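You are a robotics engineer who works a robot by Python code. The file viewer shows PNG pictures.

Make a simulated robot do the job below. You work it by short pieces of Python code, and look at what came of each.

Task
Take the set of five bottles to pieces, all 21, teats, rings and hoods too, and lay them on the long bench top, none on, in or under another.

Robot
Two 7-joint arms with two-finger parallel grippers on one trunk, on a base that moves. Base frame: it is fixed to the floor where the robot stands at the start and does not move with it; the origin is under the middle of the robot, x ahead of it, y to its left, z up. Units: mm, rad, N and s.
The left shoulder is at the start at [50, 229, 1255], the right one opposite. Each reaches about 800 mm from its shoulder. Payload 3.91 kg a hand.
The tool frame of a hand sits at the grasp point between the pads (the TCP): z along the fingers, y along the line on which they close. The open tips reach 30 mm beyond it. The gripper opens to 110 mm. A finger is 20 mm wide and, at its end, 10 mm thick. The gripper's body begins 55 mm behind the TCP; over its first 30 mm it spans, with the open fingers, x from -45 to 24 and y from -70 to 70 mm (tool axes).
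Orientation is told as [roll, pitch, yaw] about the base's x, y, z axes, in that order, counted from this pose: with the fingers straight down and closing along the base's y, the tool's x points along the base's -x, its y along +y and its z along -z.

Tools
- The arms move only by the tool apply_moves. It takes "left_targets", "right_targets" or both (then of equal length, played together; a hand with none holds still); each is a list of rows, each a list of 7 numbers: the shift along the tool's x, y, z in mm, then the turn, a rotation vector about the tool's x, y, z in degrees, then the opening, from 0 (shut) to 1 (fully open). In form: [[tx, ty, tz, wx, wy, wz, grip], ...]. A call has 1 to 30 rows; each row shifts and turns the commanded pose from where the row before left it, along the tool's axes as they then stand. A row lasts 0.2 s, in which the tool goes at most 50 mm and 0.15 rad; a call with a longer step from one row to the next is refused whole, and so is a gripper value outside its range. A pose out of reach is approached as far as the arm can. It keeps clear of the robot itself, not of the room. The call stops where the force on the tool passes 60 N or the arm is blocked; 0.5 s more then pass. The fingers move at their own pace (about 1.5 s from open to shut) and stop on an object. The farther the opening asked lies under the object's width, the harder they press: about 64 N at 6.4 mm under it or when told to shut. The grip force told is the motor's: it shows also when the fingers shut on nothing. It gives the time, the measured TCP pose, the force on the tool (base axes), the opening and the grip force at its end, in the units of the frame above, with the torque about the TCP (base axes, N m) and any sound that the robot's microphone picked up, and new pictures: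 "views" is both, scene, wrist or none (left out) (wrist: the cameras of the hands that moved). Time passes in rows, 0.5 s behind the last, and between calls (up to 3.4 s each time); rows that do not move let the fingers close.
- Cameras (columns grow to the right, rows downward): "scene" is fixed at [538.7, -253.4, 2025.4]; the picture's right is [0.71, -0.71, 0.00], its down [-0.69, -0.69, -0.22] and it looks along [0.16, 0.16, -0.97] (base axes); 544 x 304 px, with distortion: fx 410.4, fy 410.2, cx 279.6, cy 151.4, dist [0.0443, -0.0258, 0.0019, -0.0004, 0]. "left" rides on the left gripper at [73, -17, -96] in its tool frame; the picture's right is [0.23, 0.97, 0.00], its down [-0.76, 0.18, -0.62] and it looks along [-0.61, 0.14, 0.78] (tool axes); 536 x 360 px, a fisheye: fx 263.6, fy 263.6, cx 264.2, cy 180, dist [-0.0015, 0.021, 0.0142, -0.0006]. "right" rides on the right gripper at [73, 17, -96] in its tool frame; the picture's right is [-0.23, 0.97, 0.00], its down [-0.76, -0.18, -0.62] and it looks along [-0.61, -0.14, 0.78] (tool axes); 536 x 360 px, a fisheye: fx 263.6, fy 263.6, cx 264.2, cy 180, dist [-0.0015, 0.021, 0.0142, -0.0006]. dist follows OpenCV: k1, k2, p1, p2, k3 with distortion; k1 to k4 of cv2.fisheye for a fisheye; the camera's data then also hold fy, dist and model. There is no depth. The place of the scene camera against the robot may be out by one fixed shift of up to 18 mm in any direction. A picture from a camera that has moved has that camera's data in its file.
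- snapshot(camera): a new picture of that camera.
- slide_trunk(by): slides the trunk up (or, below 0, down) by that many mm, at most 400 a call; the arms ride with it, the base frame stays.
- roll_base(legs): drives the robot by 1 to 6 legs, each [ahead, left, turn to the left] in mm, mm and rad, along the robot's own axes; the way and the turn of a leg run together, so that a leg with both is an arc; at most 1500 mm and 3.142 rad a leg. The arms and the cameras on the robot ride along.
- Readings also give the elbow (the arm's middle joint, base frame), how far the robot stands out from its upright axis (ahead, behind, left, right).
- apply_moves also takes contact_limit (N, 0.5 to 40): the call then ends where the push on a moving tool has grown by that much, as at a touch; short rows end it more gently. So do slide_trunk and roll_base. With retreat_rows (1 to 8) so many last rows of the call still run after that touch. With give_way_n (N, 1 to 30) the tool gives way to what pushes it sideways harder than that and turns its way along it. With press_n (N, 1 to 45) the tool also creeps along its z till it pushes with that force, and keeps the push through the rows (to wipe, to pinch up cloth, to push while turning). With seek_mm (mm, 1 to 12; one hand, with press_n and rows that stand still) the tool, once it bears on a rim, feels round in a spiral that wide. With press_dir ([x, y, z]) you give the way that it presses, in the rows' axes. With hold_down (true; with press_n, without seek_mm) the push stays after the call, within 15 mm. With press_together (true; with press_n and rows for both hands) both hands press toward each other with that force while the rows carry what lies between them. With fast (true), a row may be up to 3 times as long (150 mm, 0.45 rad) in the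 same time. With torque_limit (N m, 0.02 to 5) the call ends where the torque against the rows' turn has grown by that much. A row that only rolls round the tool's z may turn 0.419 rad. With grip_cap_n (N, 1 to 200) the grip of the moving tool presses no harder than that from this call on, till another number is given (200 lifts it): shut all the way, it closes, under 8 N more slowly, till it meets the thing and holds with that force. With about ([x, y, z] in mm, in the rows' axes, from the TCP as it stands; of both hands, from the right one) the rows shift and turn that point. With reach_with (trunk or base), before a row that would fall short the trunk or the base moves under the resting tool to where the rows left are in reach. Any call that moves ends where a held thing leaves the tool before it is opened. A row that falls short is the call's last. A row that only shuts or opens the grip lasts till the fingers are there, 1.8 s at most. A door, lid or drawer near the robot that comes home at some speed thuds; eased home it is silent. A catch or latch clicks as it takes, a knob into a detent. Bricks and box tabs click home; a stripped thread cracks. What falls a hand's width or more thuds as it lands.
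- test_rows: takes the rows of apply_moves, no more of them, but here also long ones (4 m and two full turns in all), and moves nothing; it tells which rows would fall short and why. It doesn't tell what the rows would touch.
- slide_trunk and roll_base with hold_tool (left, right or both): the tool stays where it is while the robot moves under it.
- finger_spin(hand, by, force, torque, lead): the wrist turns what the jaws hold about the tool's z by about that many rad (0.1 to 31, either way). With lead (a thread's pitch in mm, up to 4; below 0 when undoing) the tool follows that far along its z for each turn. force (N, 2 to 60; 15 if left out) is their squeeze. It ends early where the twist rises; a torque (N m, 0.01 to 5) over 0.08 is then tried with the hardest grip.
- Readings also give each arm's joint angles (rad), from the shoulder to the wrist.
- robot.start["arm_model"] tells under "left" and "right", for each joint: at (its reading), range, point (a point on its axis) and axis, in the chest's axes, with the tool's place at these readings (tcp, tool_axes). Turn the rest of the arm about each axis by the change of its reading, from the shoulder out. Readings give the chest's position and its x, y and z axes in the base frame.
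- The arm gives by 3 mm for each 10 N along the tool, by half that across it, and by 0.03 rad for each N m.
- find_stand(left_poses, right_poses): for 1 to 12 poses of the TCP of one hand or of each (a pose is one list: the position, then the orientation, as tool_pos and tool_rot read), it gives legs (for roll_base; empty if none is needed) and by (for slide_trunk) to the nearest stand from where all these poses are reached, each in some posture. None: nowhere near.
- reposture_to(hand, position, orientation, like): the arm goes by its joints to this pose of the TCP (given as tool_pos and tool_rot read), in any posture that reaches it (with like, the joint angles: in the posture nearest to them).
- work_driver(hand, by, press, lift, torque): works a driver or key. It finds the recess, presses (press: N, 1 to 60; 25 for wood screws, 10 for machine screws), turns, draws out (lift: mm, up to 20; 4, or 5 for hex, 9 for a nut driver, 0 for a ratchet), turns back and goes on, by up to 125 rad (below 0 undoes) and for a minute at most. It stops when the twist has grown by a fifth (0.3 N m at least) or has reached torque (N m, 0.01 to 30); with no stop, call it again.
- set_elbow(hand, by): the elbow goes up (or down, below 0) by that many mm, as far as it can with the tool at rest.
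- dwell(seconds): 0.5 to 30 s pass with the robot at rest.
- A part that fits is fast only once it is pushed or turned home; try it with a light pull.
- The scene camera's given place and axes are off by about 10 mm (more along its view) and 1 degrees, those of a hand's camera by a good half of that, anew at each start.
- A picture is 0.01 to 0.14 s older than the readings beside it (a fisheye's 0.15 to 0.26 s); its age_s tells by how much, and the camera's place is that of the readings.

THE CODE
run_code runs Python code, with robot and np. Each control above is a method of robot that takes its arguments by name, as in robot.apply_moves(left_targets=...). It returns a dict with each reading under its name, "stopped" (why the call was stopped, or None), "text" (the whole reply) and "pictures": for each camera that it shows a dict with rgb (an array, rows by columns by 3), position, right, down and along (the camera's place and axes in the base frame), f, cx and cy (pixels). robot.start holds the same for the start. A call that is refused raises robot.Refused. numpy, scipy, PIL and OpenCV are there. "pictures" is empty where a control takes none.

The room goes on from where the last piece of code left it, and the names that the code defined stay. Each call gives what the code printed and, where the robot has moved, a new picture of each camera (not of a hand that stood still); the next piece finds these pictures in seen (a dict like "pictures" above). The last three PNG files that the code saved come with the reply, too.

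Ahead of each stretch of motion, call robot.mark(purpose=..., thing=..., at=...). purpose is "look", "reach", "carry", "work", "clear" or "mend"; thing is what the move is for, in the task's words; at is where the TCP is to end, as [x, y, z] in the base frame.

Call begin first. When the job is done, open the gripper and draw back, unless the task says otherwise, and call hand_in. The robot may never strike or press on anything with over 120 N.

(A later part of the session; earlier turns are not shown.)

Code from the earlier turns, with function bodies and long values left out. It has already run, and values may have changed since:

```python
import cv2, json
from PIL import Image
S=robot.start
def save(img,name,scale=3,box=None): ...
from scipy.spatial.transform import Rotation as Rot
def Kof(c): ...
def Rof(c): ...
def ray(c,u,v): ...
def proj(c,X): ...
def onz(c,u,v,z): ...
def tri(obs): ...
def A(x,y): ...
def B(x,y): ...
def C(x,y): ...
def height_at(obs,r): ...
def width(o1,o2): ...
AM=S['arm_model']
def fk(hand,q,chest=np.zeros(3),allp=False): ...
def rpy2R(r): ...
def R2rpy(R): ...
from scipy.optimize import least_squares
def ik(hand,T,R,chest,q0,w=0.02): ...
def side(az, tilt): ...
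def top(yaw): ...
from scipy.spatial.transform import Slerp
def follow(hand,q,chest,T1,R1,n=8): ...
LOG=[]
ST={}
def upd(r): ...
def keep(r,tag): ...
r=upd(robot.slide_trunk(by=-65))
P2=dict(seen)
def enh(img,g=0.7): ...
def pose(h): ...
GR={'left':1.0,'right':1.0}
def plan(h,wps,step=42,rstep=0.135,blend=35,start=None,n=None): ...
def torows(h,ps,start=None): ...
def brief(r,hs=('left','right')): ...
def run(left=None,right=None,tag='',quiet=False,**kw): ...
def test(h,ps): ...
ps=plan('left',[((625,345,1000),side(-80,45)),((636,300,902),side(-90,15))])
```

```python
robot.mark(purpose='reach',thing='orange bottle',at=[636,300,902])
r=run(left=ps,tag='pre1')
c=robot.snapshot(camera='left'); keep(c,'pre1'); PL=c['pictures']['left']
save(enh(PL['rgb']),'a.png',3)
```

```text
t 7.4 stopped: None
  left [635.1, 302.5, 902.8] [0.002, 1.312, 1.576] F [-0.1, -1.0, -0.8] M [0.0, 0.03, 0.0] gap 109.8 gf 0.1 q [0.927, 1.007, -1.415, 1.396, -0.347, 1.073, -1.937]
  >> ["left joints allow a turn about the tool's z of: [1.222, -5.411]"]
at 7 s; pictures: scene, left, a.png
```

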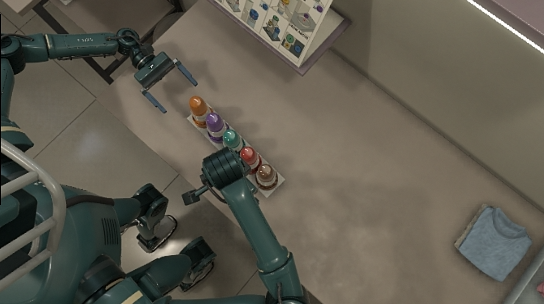

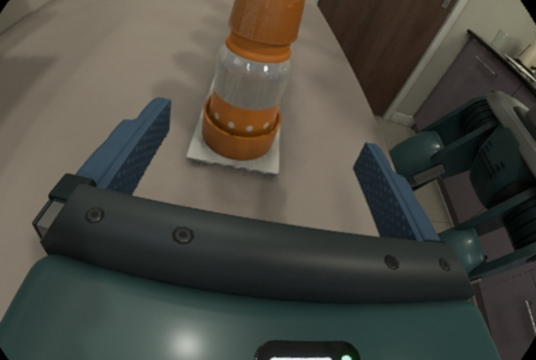

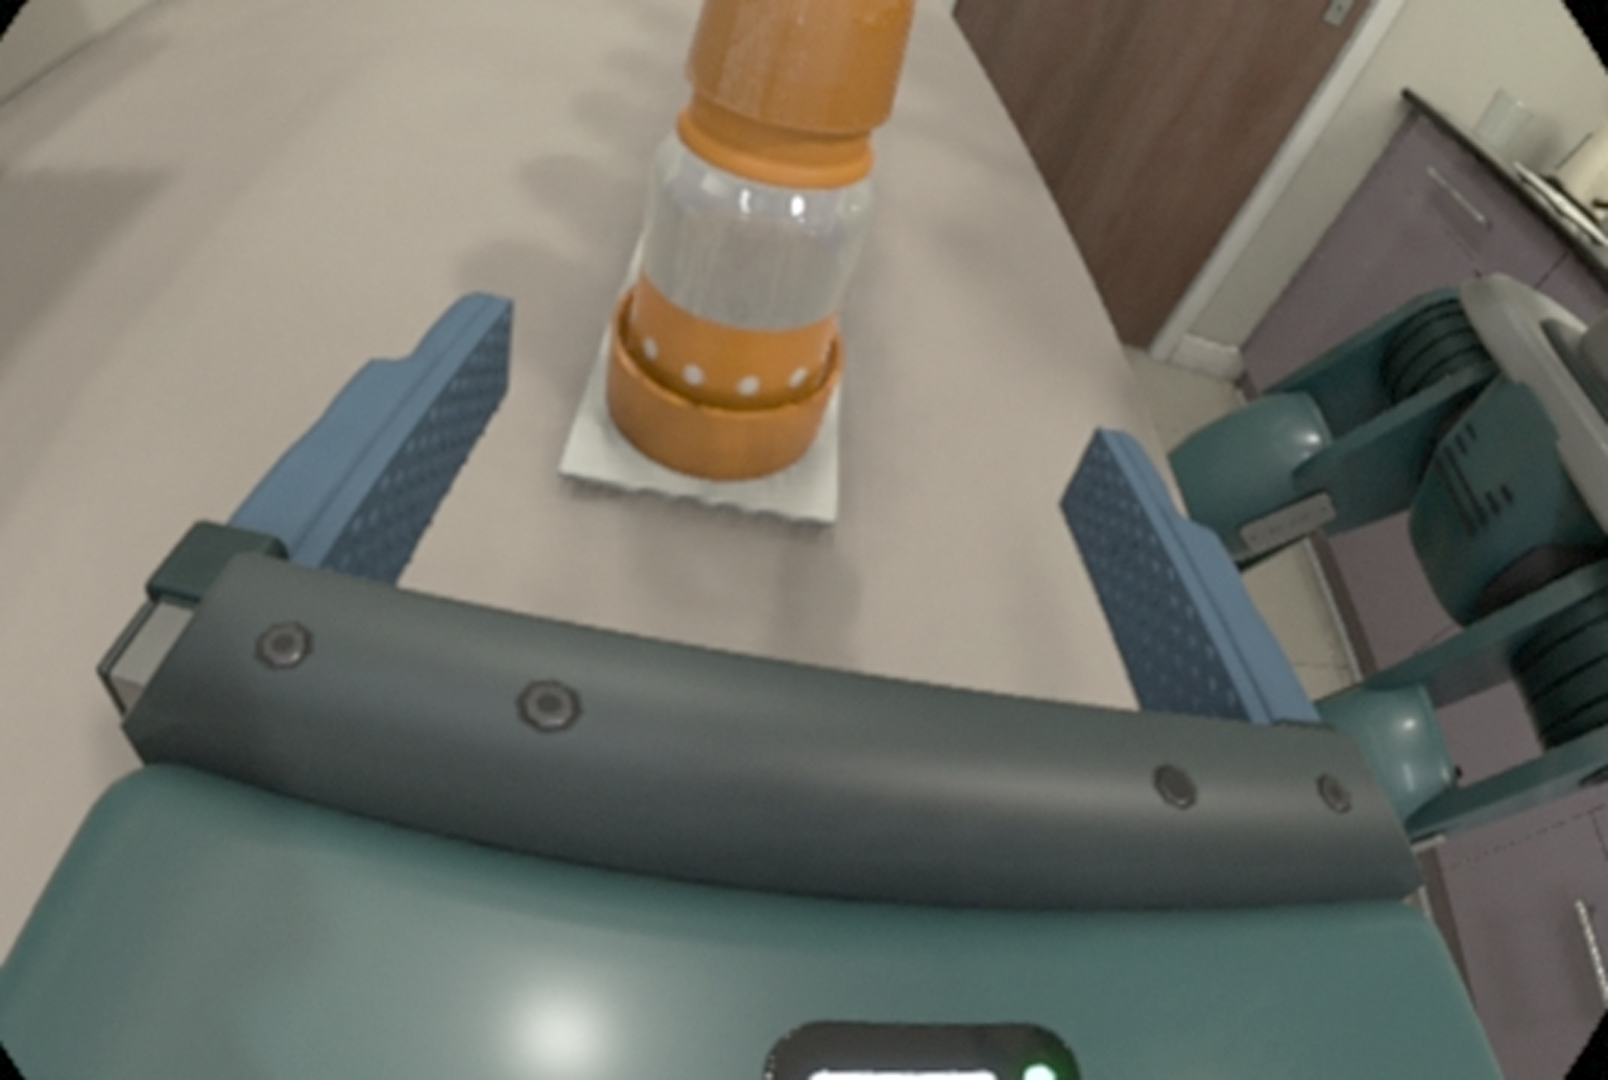

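```python
for i,l in enumerate(LOG): print(i,l['cam'],l['tag'],l['pos'])
def camtool(l):
    R=rpy2R(l['rot']); return R.T@(l['pic']['position']-l['pos']), R.T@Rof(l['pic'])
for i in (1,2,4,5,6): print(LOG[i]['cam'],camtool(LOG[i]))
for i in (1,2):
    l=LOG[i];R=rpy2R(l['rot'])
    print(l['cam'],(proj(l['pic'],[l['pos']+R@np.array(p) for p in [(10,-55,30),(-10,-55,30),(10,55,30),(-10,55,30)]])+.5)*3-.5)
def mosaic(items,name,half=12,sc=12,cols=5):
    tiles=[]
    for img,(u,v),lab in items:
        M=np.array([[1/sc,0,u-half],[0,1/sc,v-half]])
        t=cv2.warpAffine(enh(img),M,(2*half*sc,2*half*sc),flags=cv2.INTER_CUBIC|cv2.WARP_INVERSE_MAP)
        cv2.drawMarker(t,(half*sc,half*sc),(255,0,0),cv2.MARKER_CROSS,10,1); cv2.putText(t,lab,(3,14),0,.5,(255,255,0),1); tiles.append(t)
    while len(tiles)%cols: tiles.append(tiles[0]*0)
    Image.fromarray(np.vstack([np.hstack(tiles[i:i+cols]) for i in range(0,len(tiles),cols)])).save(name)
def f6(x,y,x0,y0,s=6): return (x0+(x+.5)/s-.5,y0+(y+.5)/s-.5)
# corner names: NL near-left, NR, FL, FR (top face of plate)
OBS=[(0,'NL',A(135,307)[1:]),(0,'NR',A(775,943)[1:]),(0,'FR',A(922,795)[1:]),
(2,'NL',B(983,290)[1:]),(2,'NR',B(66,137)[1:]),(2,'FL',B(935,462)[1:]),
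(1,'NL',C(935,148)[1:]),(1,'NR',C(67,290)[1:]),(1,'FR',C(92,463)[1:]),
(4,'NL',f6(1302,85,240,40)),(4,'NR',f6(67,272,240,40)),
(5,'NL',f6(1460,194,0,20)),(5,'NR',f6(359,96,0,20)),(5,'FL',f6(1410,454,0,20)),
(6,'NL',f6(836,520,0,0,3)),(6,'FL',f6(560,470,0,0,3))]
TIP=[(2,(10,-55,30),f6(512,300,0,0,3)),(2,(-10,-55,30),f6(508,385,0,0,3)),(2,(10,55,30),f6(1100,430,0,0,3)),(2,(-10,55,30),f6(1061,503,0,0,3)),
(1,(10,-55,30),f6(498,427,0,0,3)),(1,(-10,-55,30),f6(538,505,0,0,3)),(1,(10,55,30),f6(1116,303,0,0,3)),(1,(-10,55,30),f6(1118,393,0,0,3))]
mosaic([(LOG[i]['pic']['rgb'],p,f'{i}{n}') for i,n,p in OBS]+[(LOG[6 if i==2 else 4]['pic']['rgb'],p,f'{i}{n}') for i,n,p in TIP],'a.png',half=10,sc=12,cols=6)
```

```text
0 scene start [0 0 0]
1 right start [ 381.6 -166.7 1188.4]
2 left start [ 406.1  177.6 1222.6]
3 scene stand [0 0 0]
4 right stand [ 560.8  -66.4 1122.6]
5 left stand [ 587.6  277.7 1158.6]
6 left pre1 [635.1 302.5 902.8]
right (array([ 70.13,  17.33, -95.32]), array([[-0.23, -0.76, -0.61],
       [ 0.97, -0.18, -0.14],
       [ 0.  , -0.62,  0.78]]))
left (array([ 73.51, -16.  , -95.43]), array([[ 0.23, -0.76, -0.61],
       [ 0.97,  0.18,  0.14],
       [-0.  , -0.62,  0.78]]))
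right (array([ 70.88,  15.95, -98.32]), array([[-0.23, -0.76, -0.61],
       [ 0.97, -0.18, -0.14],
       [-0.  , -0.62,  0.78]]))
left (array([ 73.53, -16.37, -96.44]), array([[ 0.23, -0.76, -0.61],
       [ 0.97,  0.18,  0.14],
       [ 0.  , -0.62,  0.78]]))
left (array([ 72.34, -15.89, -94.09]), array([[ 0.23, -0.76, -0.61],
       [ 0.97,  0.18,  0.14],
       [-0.  , -0.62,  0.78]]))
right [[ 499.38  440.28]
 [ 539.26  520.61]
 [1080.29  320.04]
 [1084.25  416.16]]
left [[ 497.38  335.09]
 [ 494.33  429.1 ]
 [1072.99  452.45]
 [1033.78  531.39]]
at 7 s; pictures: a.png
```

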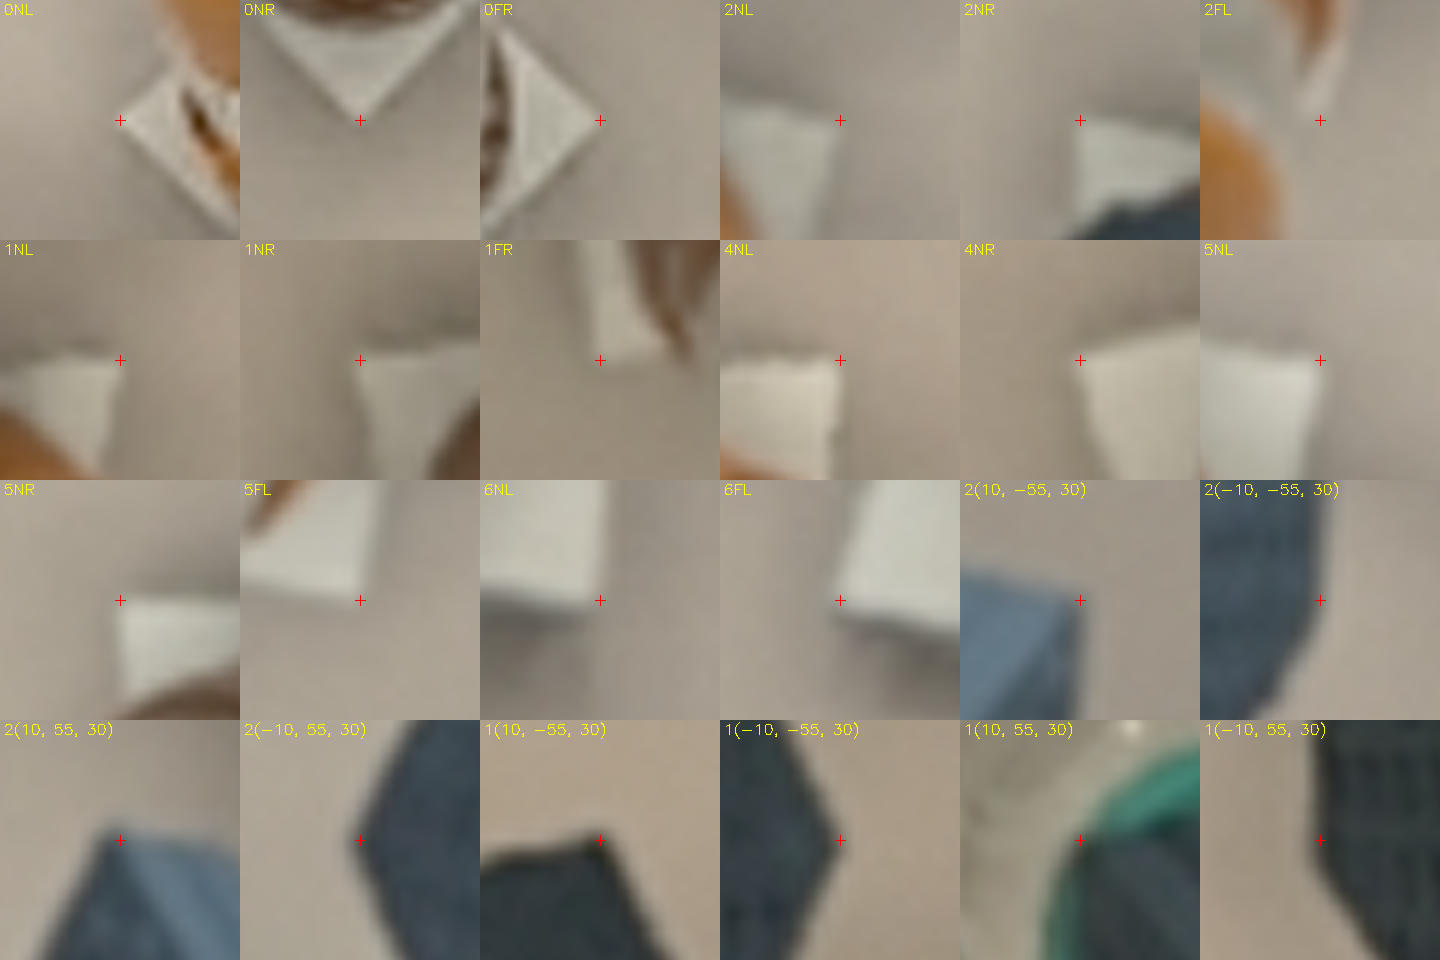

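```python
COR={'scene':np.zeros(6),'left':np.zeros(6),'right':np.zeros(6)}
def fixc(c,cam,cor=None):
    k=(cor or COR)[cam]; R=Rof(c); R2=R@Rot.from_rotvec(k[3:]).as_matrix(); d=dict(c)
    d['position']=np.array(c['position'])+R@k[:3]; d['right'],d['down'],d['along']=R2.T; return d
def cam(i): return fixc(LOG[i]['pic'],LOG[i]['cam'])
def platepts(p):
    cx,cy,z,a,Lh,Wh=p; u=np.array([np.cos(a),np.sin(a),0]);v=np.array([-np.sin(a),np.cos(a),0]);c=np.array([cx,cy,z])
    return {'NL':c-u*Wh+v*Lh,'NR':c-u*Wh-v*Lh,'FL':c+u*Wh+v*Lh,'FR':c+u*Wh-v*Lh}
def res(x,verbose=False):
    cor={'scene':x[0:6],'left':x[6:12],'right':x[12:18]}; pp=platepts(x[18:24]); out=[]
    for i,n,p in OBS:
        e=proj(fixc(LOG[i]['pic'],LOG[i]['cam'],cor),pp[n])[0]-p; out+=list(e/0.5)
        if verbose: print(i,n,e)
    for i,q,p in TIP:
        l=LOG[i]; T=np.array(AM[l['cam']]['tcp'])+np.array([0,.2,1254.3]); R=np.array(AM[l['cam']]['tool_axes']).T
        qq=np.array([np.sign(q[0])*x[24],np.sign(q[1])*x[25],x[26]])
        e=proj(fixc(l['pic'],l['cam'],cor),T+R@qq)[0]-p; out+=list(e/0.7)
        if verbose: print(i,q,e)
    out+=list(x[0:3]/14)+list(x[3:6]/.017)
    for o in (6,12): out+=list(x[o:o+3]/5)+list(x[o+3:o+6]/.009)
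    out+=[(x[24]-10)/1,(x[25]-55)/.7,(x[26]-30)/1.5]
    return np.array(out)
x0=np.r_[np.zeros(18),638,65,835,0.03,172,37,10,55,30]
s=least_squares(res,x0,x_scale='jac'); res(s.x,True); x=s.x
sd=np.sqrt(np.diag(np.linalg.inv(s.jac.T@s.jac)))
np.set_printoptions(precision=3)
print(x[:18].reshape(3,6),x[18:],sd[18:],s.cost)
COR={'scene':x[0:6],'left':x[6:12],'right':x[12:18]}; PLATE=x[18:24]
```

```text
0 NL [-0.05  0.02]
0 NR [ 0.04 -0.07]
0 FR [-0.01  0.03]
2 NL [-0.01  0.53]
2 NR [-0.36 -0.18]
2 FL [ 0.01 -0.16]
1 NL [ 0.12 -0.49]
1 NR [0.44 0.16]
1 FR [-0.05  0.06]
4 NL [-0.44  0.15]
4 NR [-0.15  0.08]
5 NL [-0.04  0.35]
5 NR [ 0.21 -0.09]
5 FL [ 0.15 -0.44]
6 NL [0.24 0.18]
6 FL [-0.21 -0.2 ]
2 (10, -55, 30) [0.11 0.09]
2 (-10, -55, 30) [-0.15  1.  ]
2 (10, 55, 30) [-0.35 -0.47]
2 (-10, 55, 30) [ 0.34 -0.59]
1 (10, -55, 30) [ 0.32 -0.13]
1 (-10, -55, 30) [-0.52 -0.62]
1 (10, 55, 30) [0.15 0.1 ]
1 (-10, 55, 30) [0.03 0.64]
[[-3.293 -6.539 -0.415  0.012 -0.008 -0.004]
 [-2.39   4.556  3.328 -0.007 -0.003 -0.008]
 [-0.786  1.256  8.554 -0.005 -0.007 -0.008]] [651.586  69.064 825.7     0.011 174.192  38.299   8.98   55.524  29.83 ] [0.528 0.932 0.934 0.003 0.487 0.307 0.173 0.497 1.136] 11.879357957092203
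at 7 s; pictures: none, as the robot has not moved
```

```python
def circ(c,ctr,r,n=72,R=np.eye(3)):
    a=np.linspace(0,2*np.pi,n+1); return proj(c,np.array(ctr)+np.c_[r*np.cos(a),r*np.sin(a),0*a]@R.T)
def overlay(c,curves,name,box,sc=6,pts=()):
    x0,y0,x1,y1=box; im=cv2.resize(enh(c['rgb'])[y0:y1,x0:x1],None,fx=sc,fy=sc,interpolation=cv2.INTER_CUBIC)
    cols=[(255,0,0),(0,255,0),(0,0,255),(255,255,0),(0,255,255),(255,0,255)]
    for k,p in enumerate(curves):
        q=((p-[x0,y0]+.5)*sc-.5)
        for a in q[::2]: cv2.circle(im,(int(round(a[0])),int(round(a[1]))),1,cols[k%6],-1)
    for p in pts:
        q=((np.array(p)-[x0,y0]+.5)*sc-.5); cv2.drawMarker(im,(int(q[0]),int(q[1])),(255,0,0),cv2.MARKER_CROSS,10,1)
    if name: Image.fromarray(im).save(name)
    return im
def cup(k):
    a=PLATE[3]; return PLATE[:2]+np.array([-np.sin(a),np.cos(a)])*68*(2-k)
c6=cam(6); ax=cup(0); print(ax,c6['position'])
def sil(c,p1,p2,ax):
    # two silhouette points at about the same height
    out=[]
    for p in (p1,p2):
        o,d=ray(c,*p); t=np.dot(ax-o[:2],d[:2])/np.dot(d[:2],d[:2]); X=o+t*d
        out.append((round(float(np.cross(d[:2]/np.linalg.norm(d[:2]),X[:2]-ax)),1),round(X[2],1)))
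    return out
def front(c,p,ax,r):
    o,d=ray(c,*p); a=d[:2]@d[:2]; b=2*d[:2]@(o[:2]-ax); cc=(o[:2]-ax)@(o[:2]-ax)-r*r
    t=(-b-np.sqrt(max(b*b-4*a*cc,0)))/(2*a); return (o+t*d).round(1)
g=lambda x,y:f6(x,y,0,0,3)
print('cup',sil(c6,g(609,370),g(836,390),ax))
print('body',sil(c6,g(643,250),g(857,270),ax))
print('body top',sil(c6,g(652,180),g(872,205),ax))
print('ring flange',sil(c6,g(678,125),g(873,155),ax))
print('ring',sil(c6,g(693,100),g(870,135),ax))
print('hood',sil(c6,g(687,70),g(892,110),ax))
for n,p,r in [('cup bottom',(722,477),31),('cup top',(735,409),31),('band top',(745,328),26),('ring bottom',(775,184),21),('hood bottom',(785,126),22)]: print(n,front(c6,g(*p),ax,r))
save(enh(c6['rgb']),'a.png',7,(175,0,325,180))
```

```text
[650.071 205.056] [651.843 376.774 991.029]
cup [(32.4, np.float64(833.9)), (-33.0, np.float64(844.5))]
body [(26.5, np.float64(875.7)), (-27.6, np.float64(883.8))]
body top [(26.5, np.float64(896.4)), (-25.9, np.float64(902.6))]
ring flange [(22.4, np.float64(911.5)), (-22.4, np.float64(915.0))]
ring [(20.1, np.float64(918.2)), (-20.4, np.float64(919.5))]
hood [(22.5, np.float64(925.4)), (-23.3, np.float64(927.2))]
cup bottom [644.2 235.5 825.7]
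cup top [645.1 235.7 852.5]
band top [647.1 230.9 874.6]
ring bottom [648.1 226.  910.9]
hood bottom [649.  227.  925.1]
at 7 s; pictures: a.png
```

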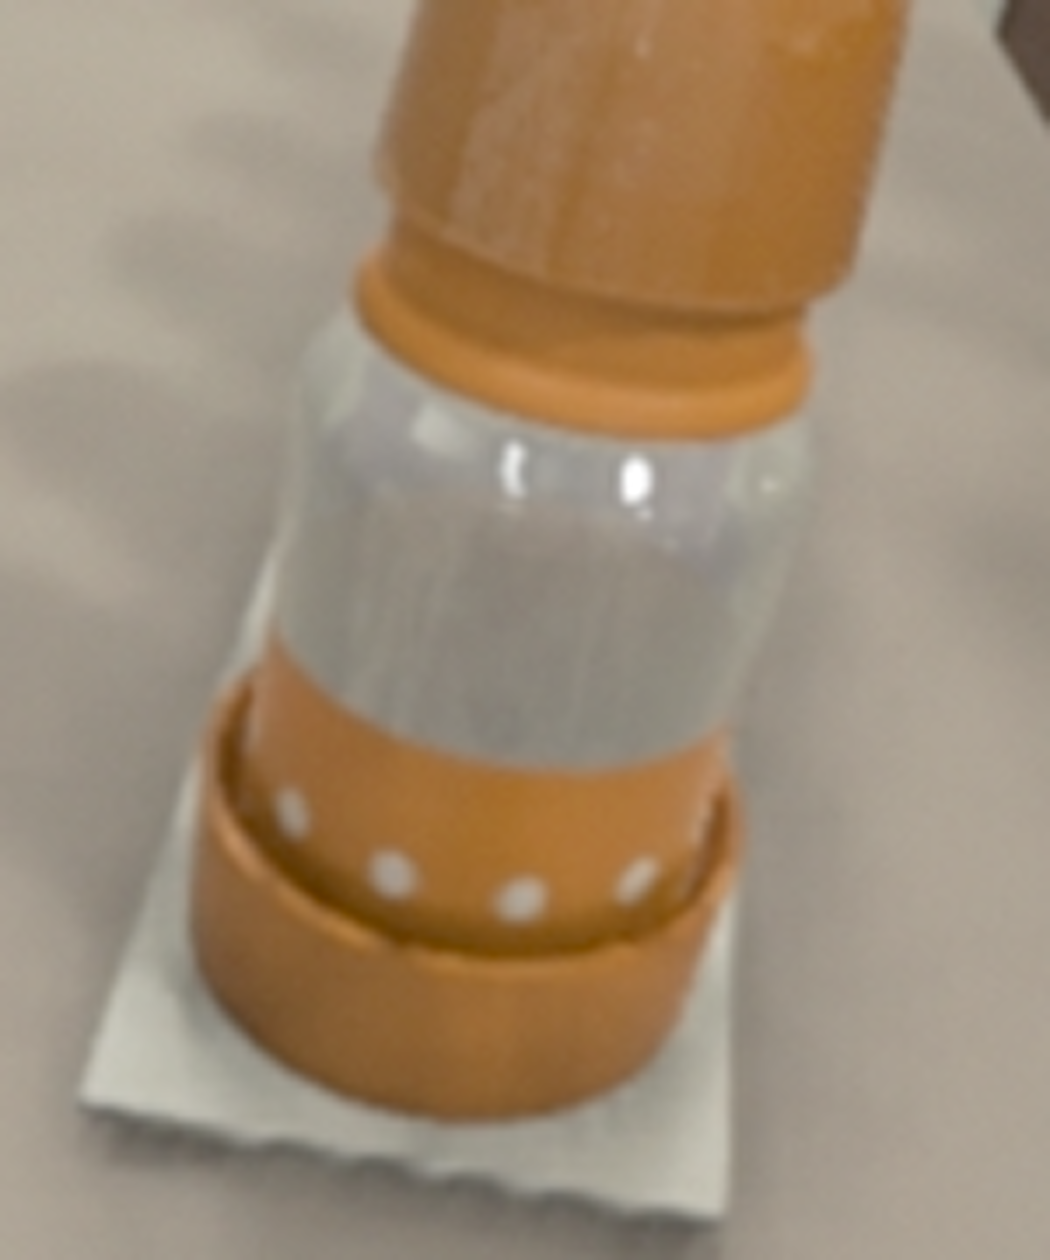

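```python
prof=[(852,32.5),(874.6,27),(911,22.4),(925,23),(968,17),(975,11)]
def model(c,ks): return [circ(c,[*cup(k),z],r) for k in ks for z,r in prof]
overlay(cam(4),model(cam(4),range(5)),'a.png',(240,40,510,180))
overlay(cam(5),model(cam(5),range(5)),'b.png',(0,20,270,130))
overlay(cam(0),model(cam(0),range(5)),'c.png',(170,80,300,210),8);
```

```text
at 7 s; pictures: a.png, b.png, c.png
```

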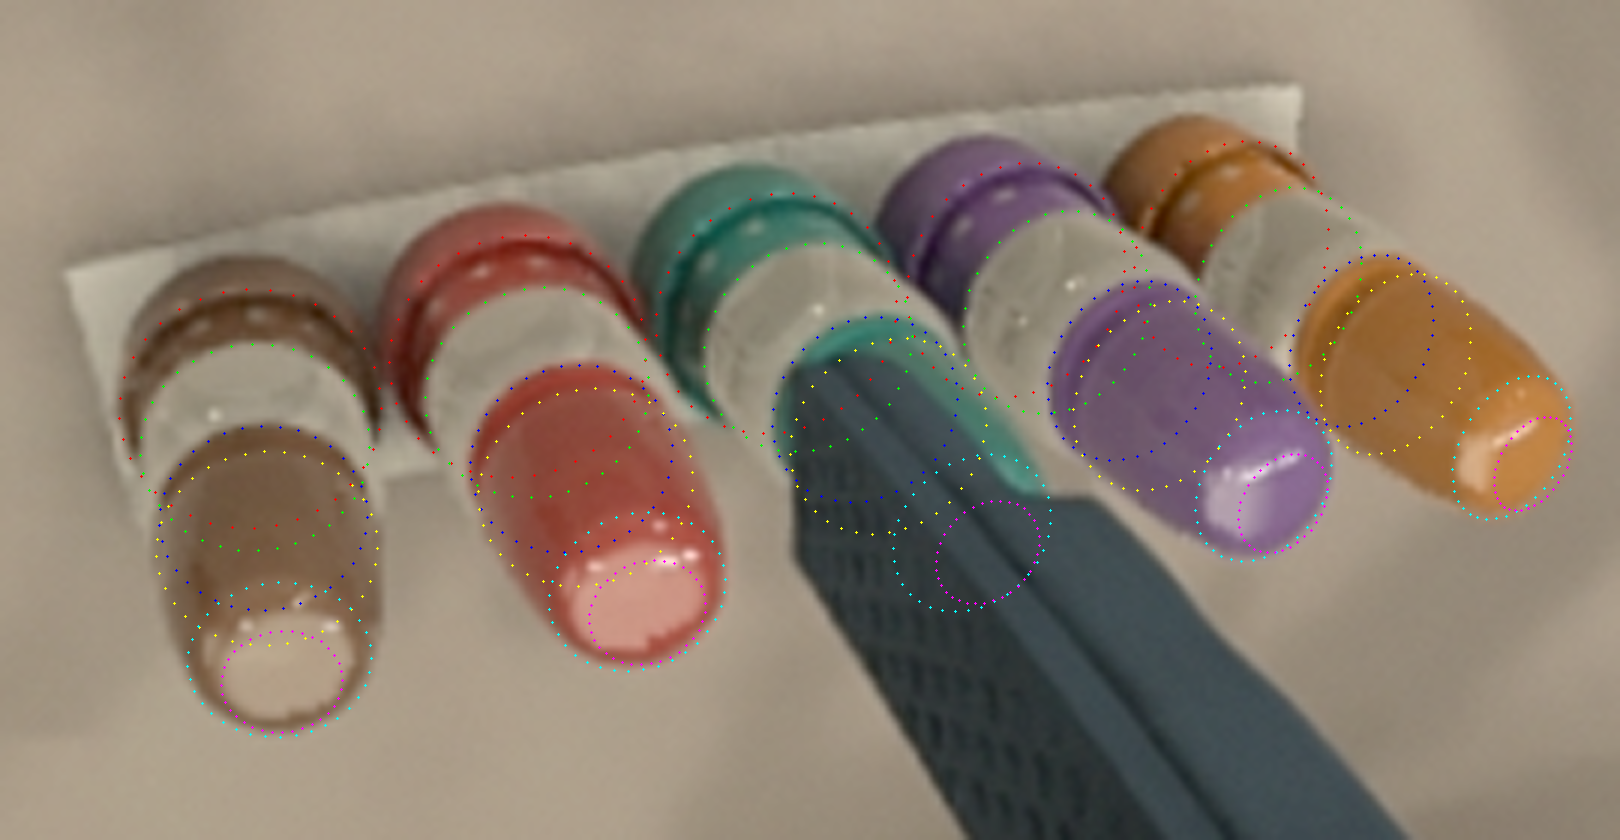

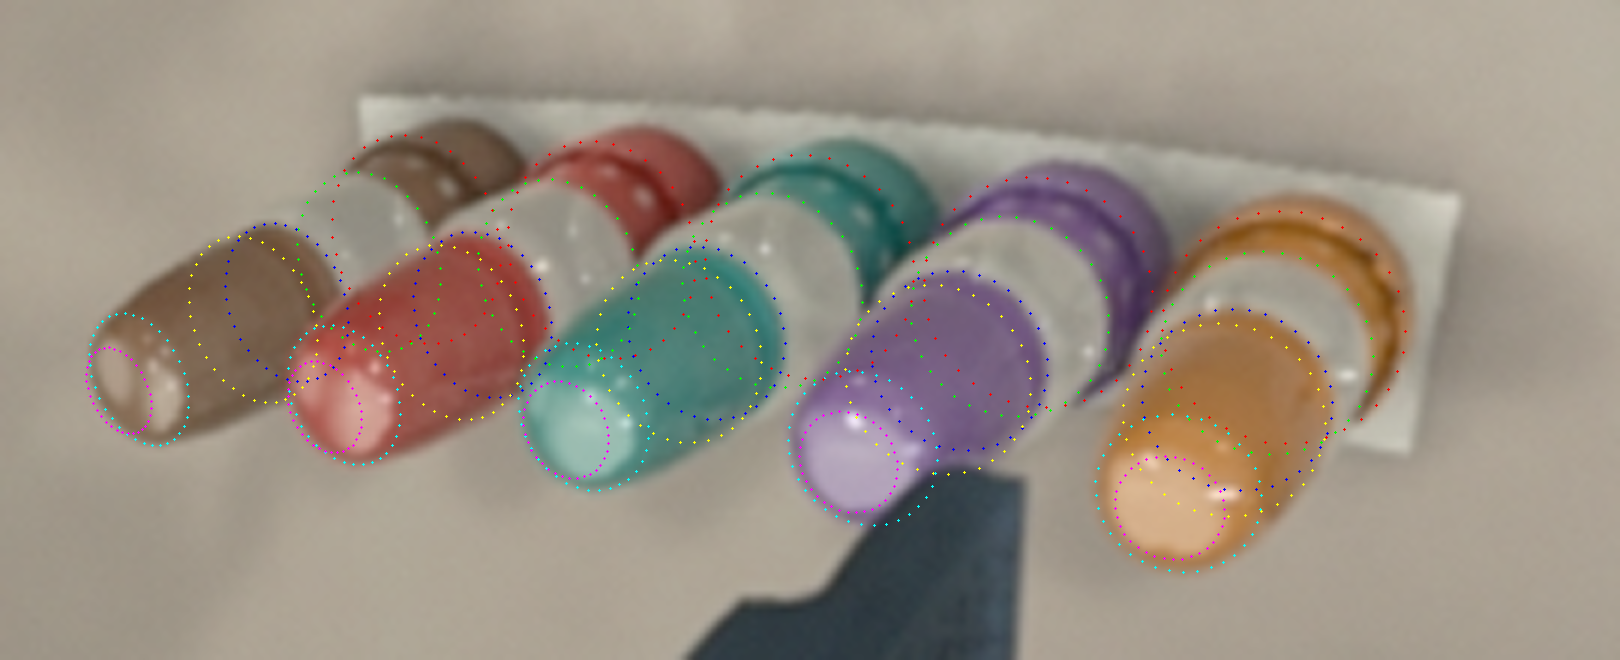

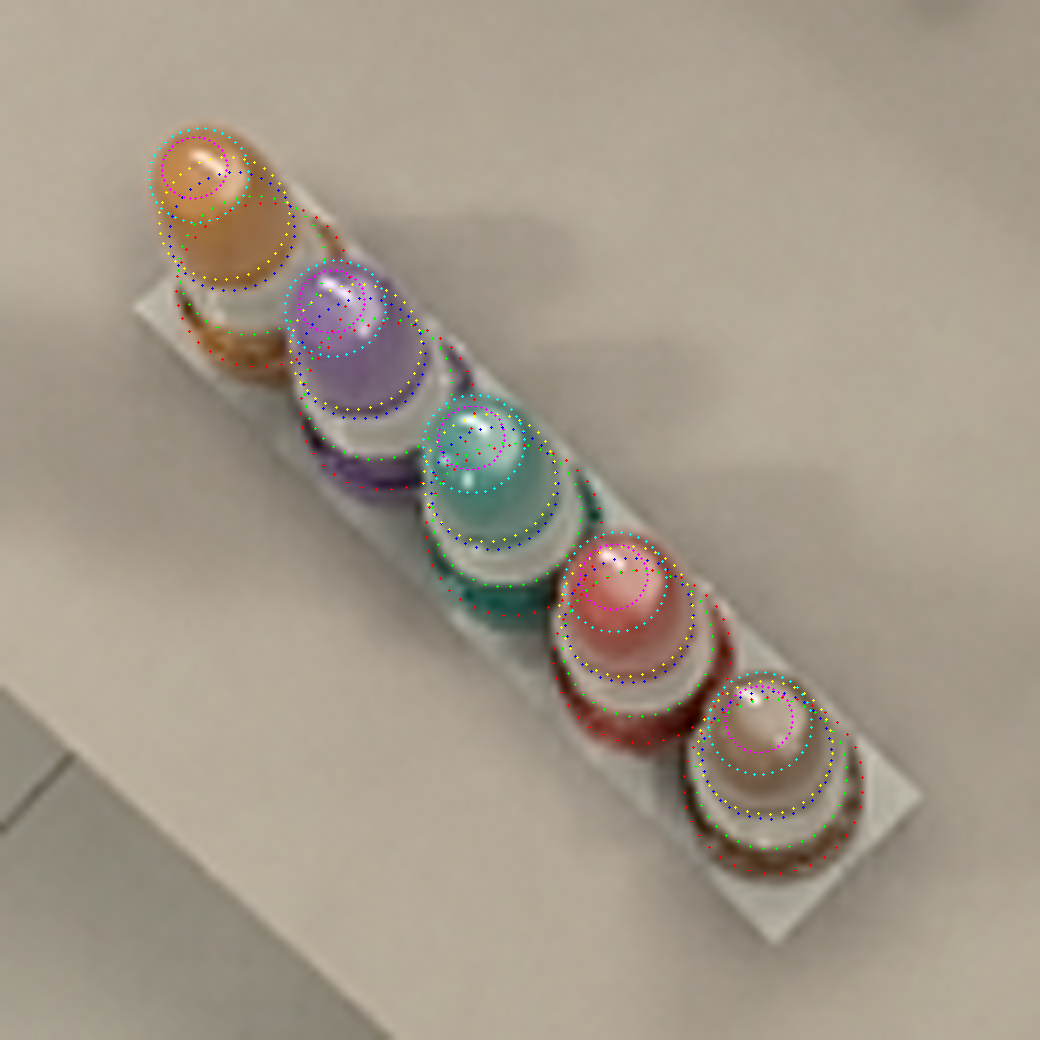

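```python
ZB=821.5
c0=cam(0)
for n,(u,v) in dict(cornerFL=(288,298),mid=(620,600),edge1=(970,911),leftfar=(620,0),wall1=(990,150),wall2=(1632,635),shirt=(1365,738)).items():
    print(n,onz(c0,u/3,v/3,ZB).round())
def holdpose(axy,zc,az,tilt,back=14):
    R=side(az,tilt); return np.array([axy[0],axy[1],zc])-R[:,2]*back,R
def P3(T,R,g=1.0): return (np.array(T,float),R,g)
def test2(L,Rr):
    print(robot.test_rows(left_targets=torows('left',L),right_targets=torows('right',Rr))['text'])
W=np.array([560,0.])
for tilt in (10,15):
    TL,RL=holdpose(W,900,-50,tilt)
    dz=900-(888 if tilt==10 else 885)
    L=[P3((636,300,1000),side(-80,15)),P3(TL+[0,60,40],RL,.5),P3(TL,RL,.5)]
    Rr=[P3((560,-150,1120),top(0))]*3
    for y in [50,50,20,-10,-40,-70,-100,-130,-160,-190,-220,-250]:
        Rr.append(P3((*W,946+dz+(100 if len(Rr)==3 else 0)),top(y),.45));L.append(L[-1])
    print(tilt);test2(L,Rr)
c=robot.snapshot(camera='right'); save(enh(c['pictures']['right']['rgb']),'a.png',3)
c=robot.snapshot(camera='scene'); save(enh(c['pictures']['scene']['rgb']),'b.png',7,(90,10,230,130))
```

```text
cornerFL [454. 487. 822.]
mid [486.  13. 822.]
edge1 [ 523. -425.  822.]
leftfar [932. 503. 822.]
wall1 [1091.   91.  822.]
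wall2 [1155. -694.  822.]
shirt [ 900. -579.  822.]
10
every row is in reach
15
every row is in reach
at 7 s; pictures: scene, a.png, b.png
```

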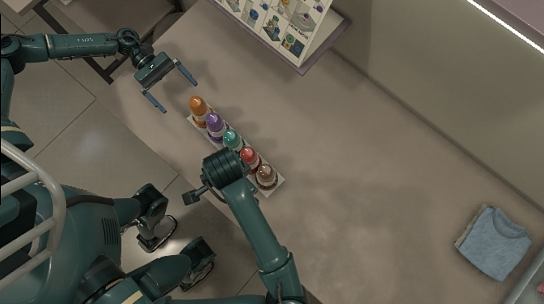

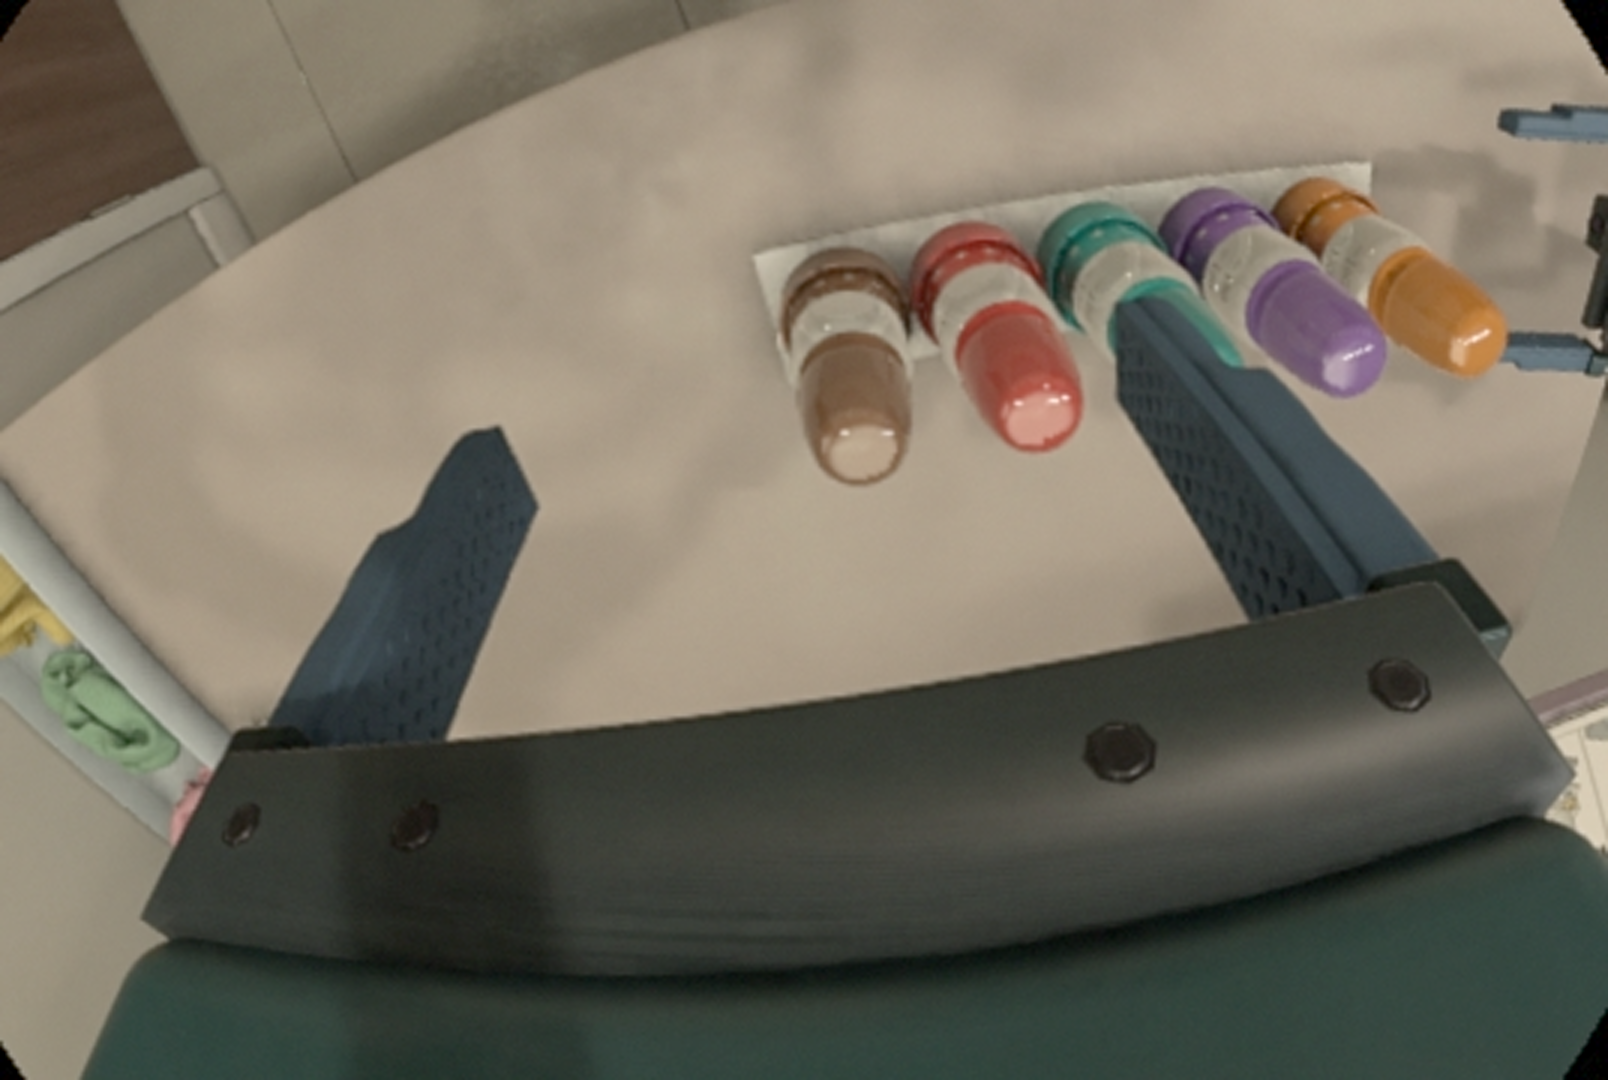

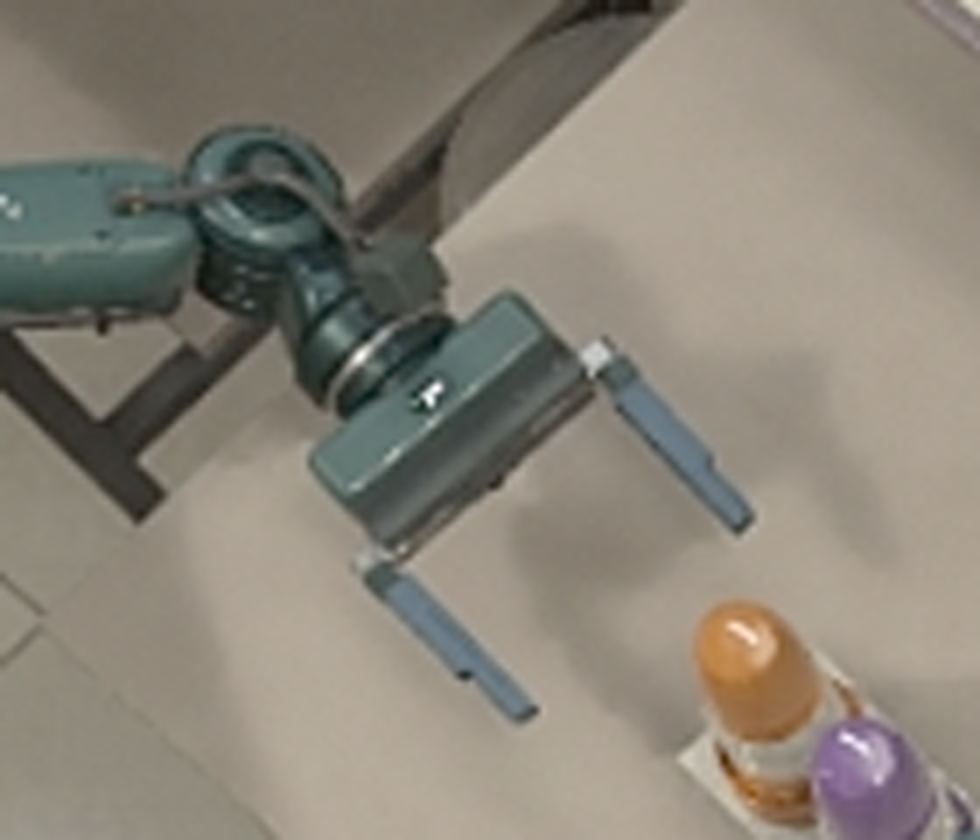

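```python
for tilt,low in ((12,0),(12,10),(12,20),(12,35)):
    TL,RL=holdpose(W,900,-50,tilt)
    dz=900-887
    L=[P3((636,300,1000),side(-80,15)),P3(TL+[0,60,40],RL,.5),P3(TL,RL,.5)]
    Rr=[P3((560,-150,1120),top(0))]*3
    for y in [50,50,20,-10,-40,-70,-100,-130,-160,-190,-220,-250]:
        Rr.append(P3((*W,946+dz-low+(100 if len(Rr)==3 else 0)),top(y),.45));L.append(L[-1])
    print(tilt,low);test2(L,Rr)
def boxpts(c0_,ex):
    pts=[]
    for a in range(3):
        b,d=[k for k in range(3) if k!=a]
        for sb in(0,1):
            for sd_ in(0,1):
                for t in np.linspace(0,1,24):
                    p=np.zeros(3);p[a]=ex[a][0]+t*(ex[a][1]-ex[a][0]);p[b]=ex[b][sb];p[d]=ex[d][sd_];pts.append(p)
    return np.array(pts)
cs=fixc(c['pictures']['scene'],'scene'); cl=cam(6); T,R=pose('left')
bp=boxpts(0,[(-13,13),(-13,13),(-26,0)])@Rof(cl).T+cl['position']
hb=boxpts(0,[(-45,24),(-62,62),(-100,-55)])@R.T+T
overlay(cs,[proj(cs,bp),proj(cs,hb)],'a.png',(110,20,210,120),10)
cl=cam(2); T,R=LOG[2]['pos'],rpy2R(LOG[2]['rot'])
bp=boxpts(0,[(-13,13),(-13,13),(-26,0)])@Rof(cl).T+cl['position']
hb=boxpts(0,[(-45,24),(-62,62),(-100,-55)])@R.T+T
overlay(c0,[proj(c0,bp),proj(c0,hb)],'b.png',(0,80,130,190),9);
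```

```text
12 0
every row is in reach
12 10
every row is in reach
12 20
every row is in reach
12 35
every row is in reach
at 7 s; pictures: scene, a.png, b.png
```

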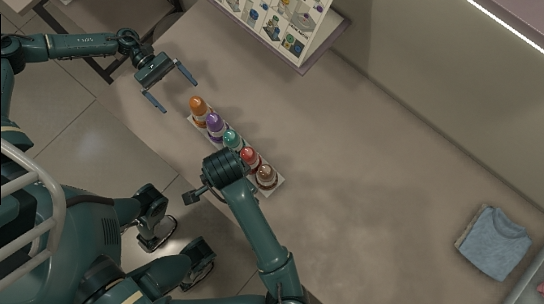

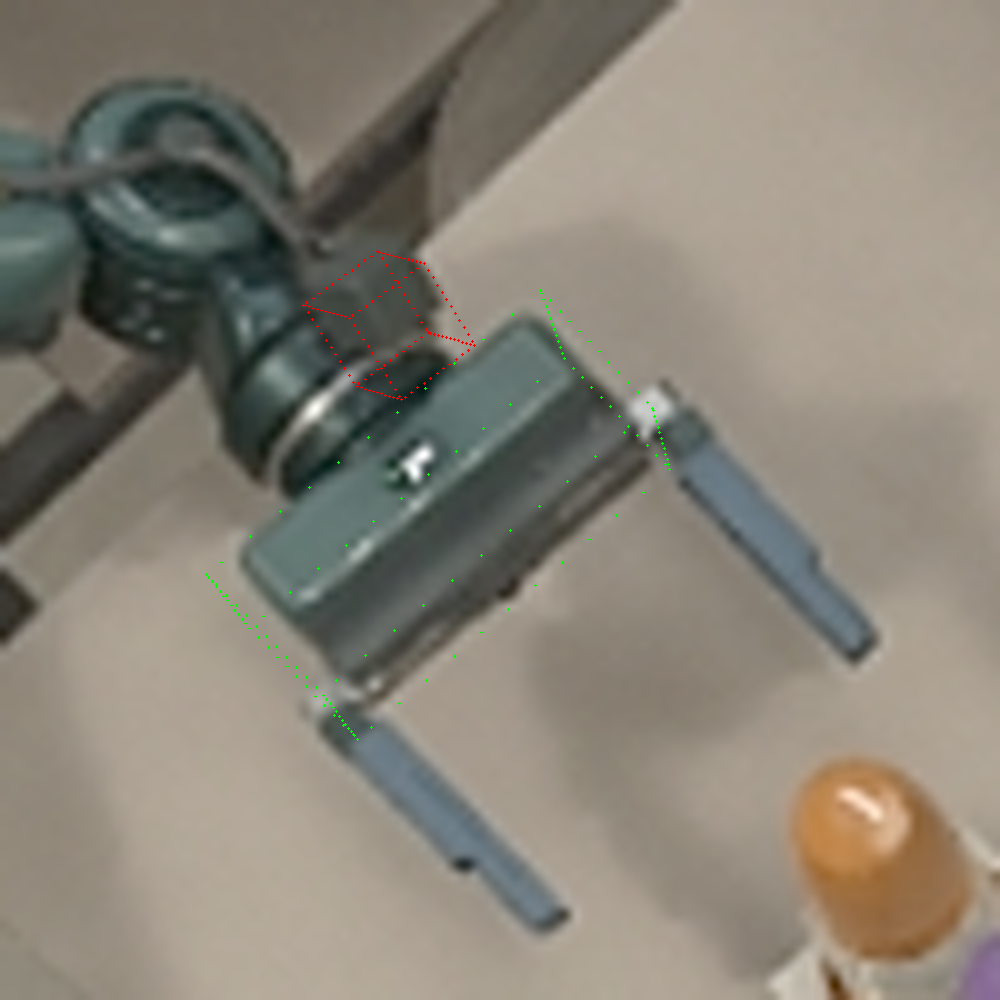

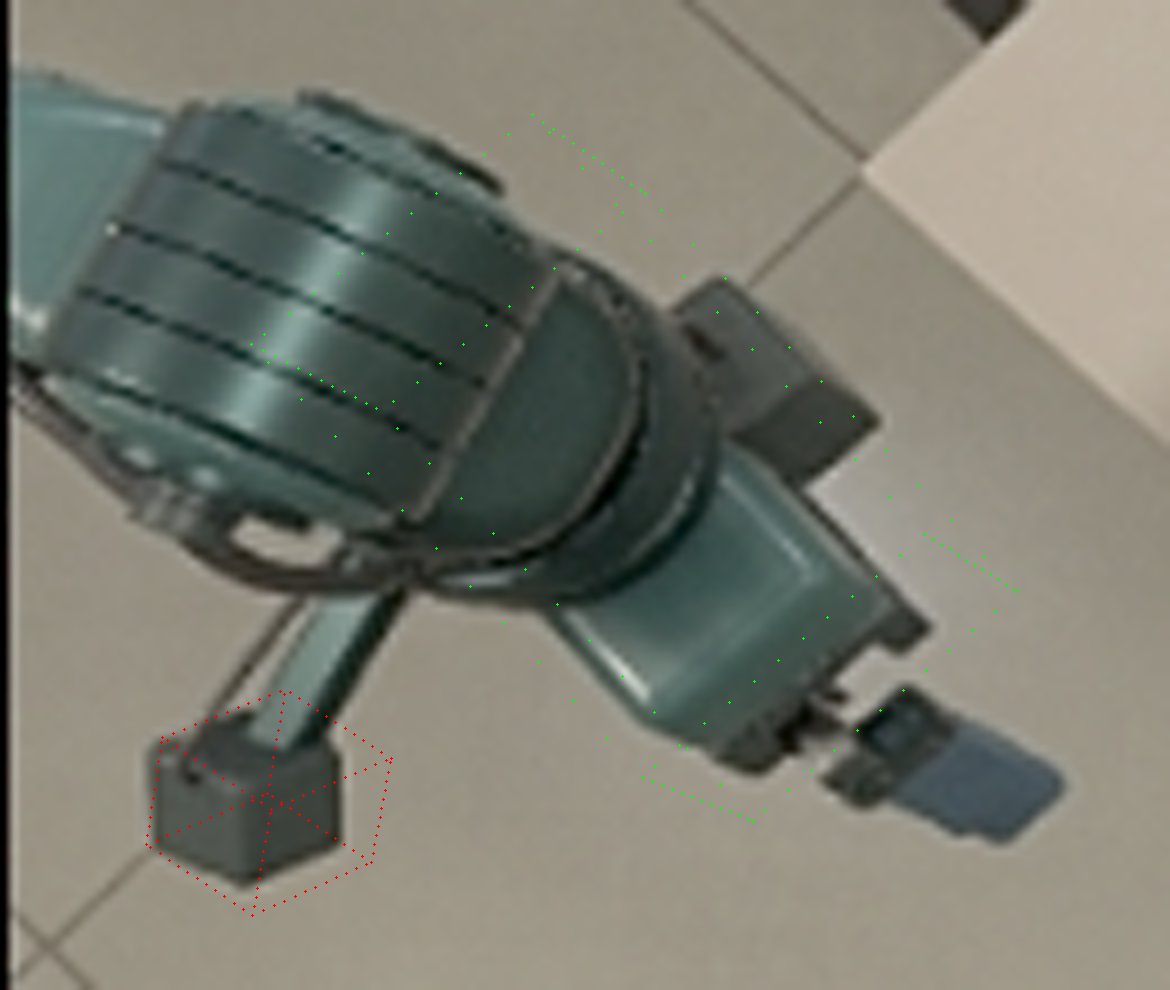

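```python
TILT=15;BACK=12;ZC=885
TL,RL=holdpose(cup(0),ZC,-88,TILT,BACK)
robot.mark(purpose='reach',thing='orange bottle',at=TL.round().tolist())
ps=plan('left',[(TL-RL[:,2]*42,RL,88,30),(TL,RL,72,18)])
ps.append((TL,RL,0))
r=run(left=ps,tag='grip1',grip_cap_n=40,views='wrist')
```

```text
t 9.5 stopped: None
  left [649.6, 214.2, 887.4] [0.006, 1.304, 1.612] F [-0.3, 0.6, 0.0] M [0.01, -0.02, 0.02] gap 54.4 gf 27.5 q [0.946, 0.841, -1.459, 1.428, -0.38, 0.846, -1.878]
  >> ["left joints allow a turn about the tool's z of: [1.396, -5.585]"]
at 10 s; pictures: scene, left
```

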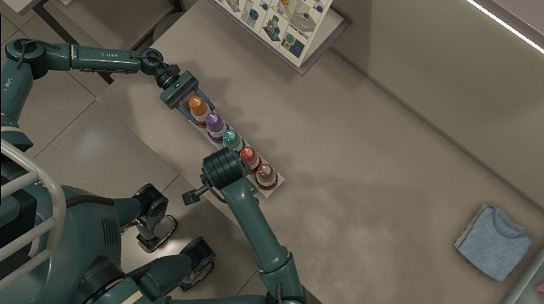

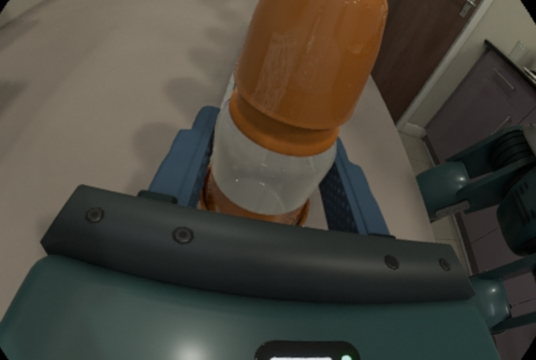

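```python
print(camtool(LOG[-1])[0])
CMD={}
_pose=pose
def meas(h): return np.array(ST[h+'_tool_pos'],float),rpy2R(ST[h+'_tool_rot'])
def pose(h): return CMD[h] if h in CMD else meas(h)
_run=run
def run(left=None,right=None,**kw):
    r=_run(left=left,right=right,**kw)
    for h,ps in (('left',left),('right',right)):
        if ps is None: continue
        T,R=meas(h); d=T-ps[-1][0]
        if r['stopped'] is None and np.linalg.norm(d)<6: CMD[h]=(np.array(ps[-1][0]),ps[-1][1])
        else: CMD.pop(h,None)
        if not kw.get('quiet'): print('  err',h,d.round(1),Rot.from_matrix(R@ps[-1][1].T).as_rotvec(degrees=True).round(2))
    return r
CMD['left']=(np.array([649.8,214.7,887.6]),RL)
T,R=pose('left')
robot.mark(purpose='carry',thing='orange bottle',at=(T+[0,0,38]).round().tolist())
r=run(left=plan('left',[(T+[0,0,38],R,None,10)]),tag='lift1',contact_limit=8,views='wrist')
print(camtool(LOG[-1])[0])
```

```text
[ 74.169 -16.74  -95.894]
t 11.5 stopped: None
  left [648.9, 211.3, 923.8] [0.007, 1.303, 1.612] F [0.1, -0.7, -0.9] M [0.03, -0.02, -0.02] gap 54.1 gf 37.5 q [1.007, 0.89, -1.456, 1.524, -0.403, 0.82, -1.785]
  >> ["left joints allow a turn about the tool's z of: [1.571, -5.411]"]
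  err left [-0.9 -3.4 -1.8] [ 0.34  0.12 -0.03]
[ 72.513 -16.911 -97.518]
at 11 s; pictures: scene, left
```

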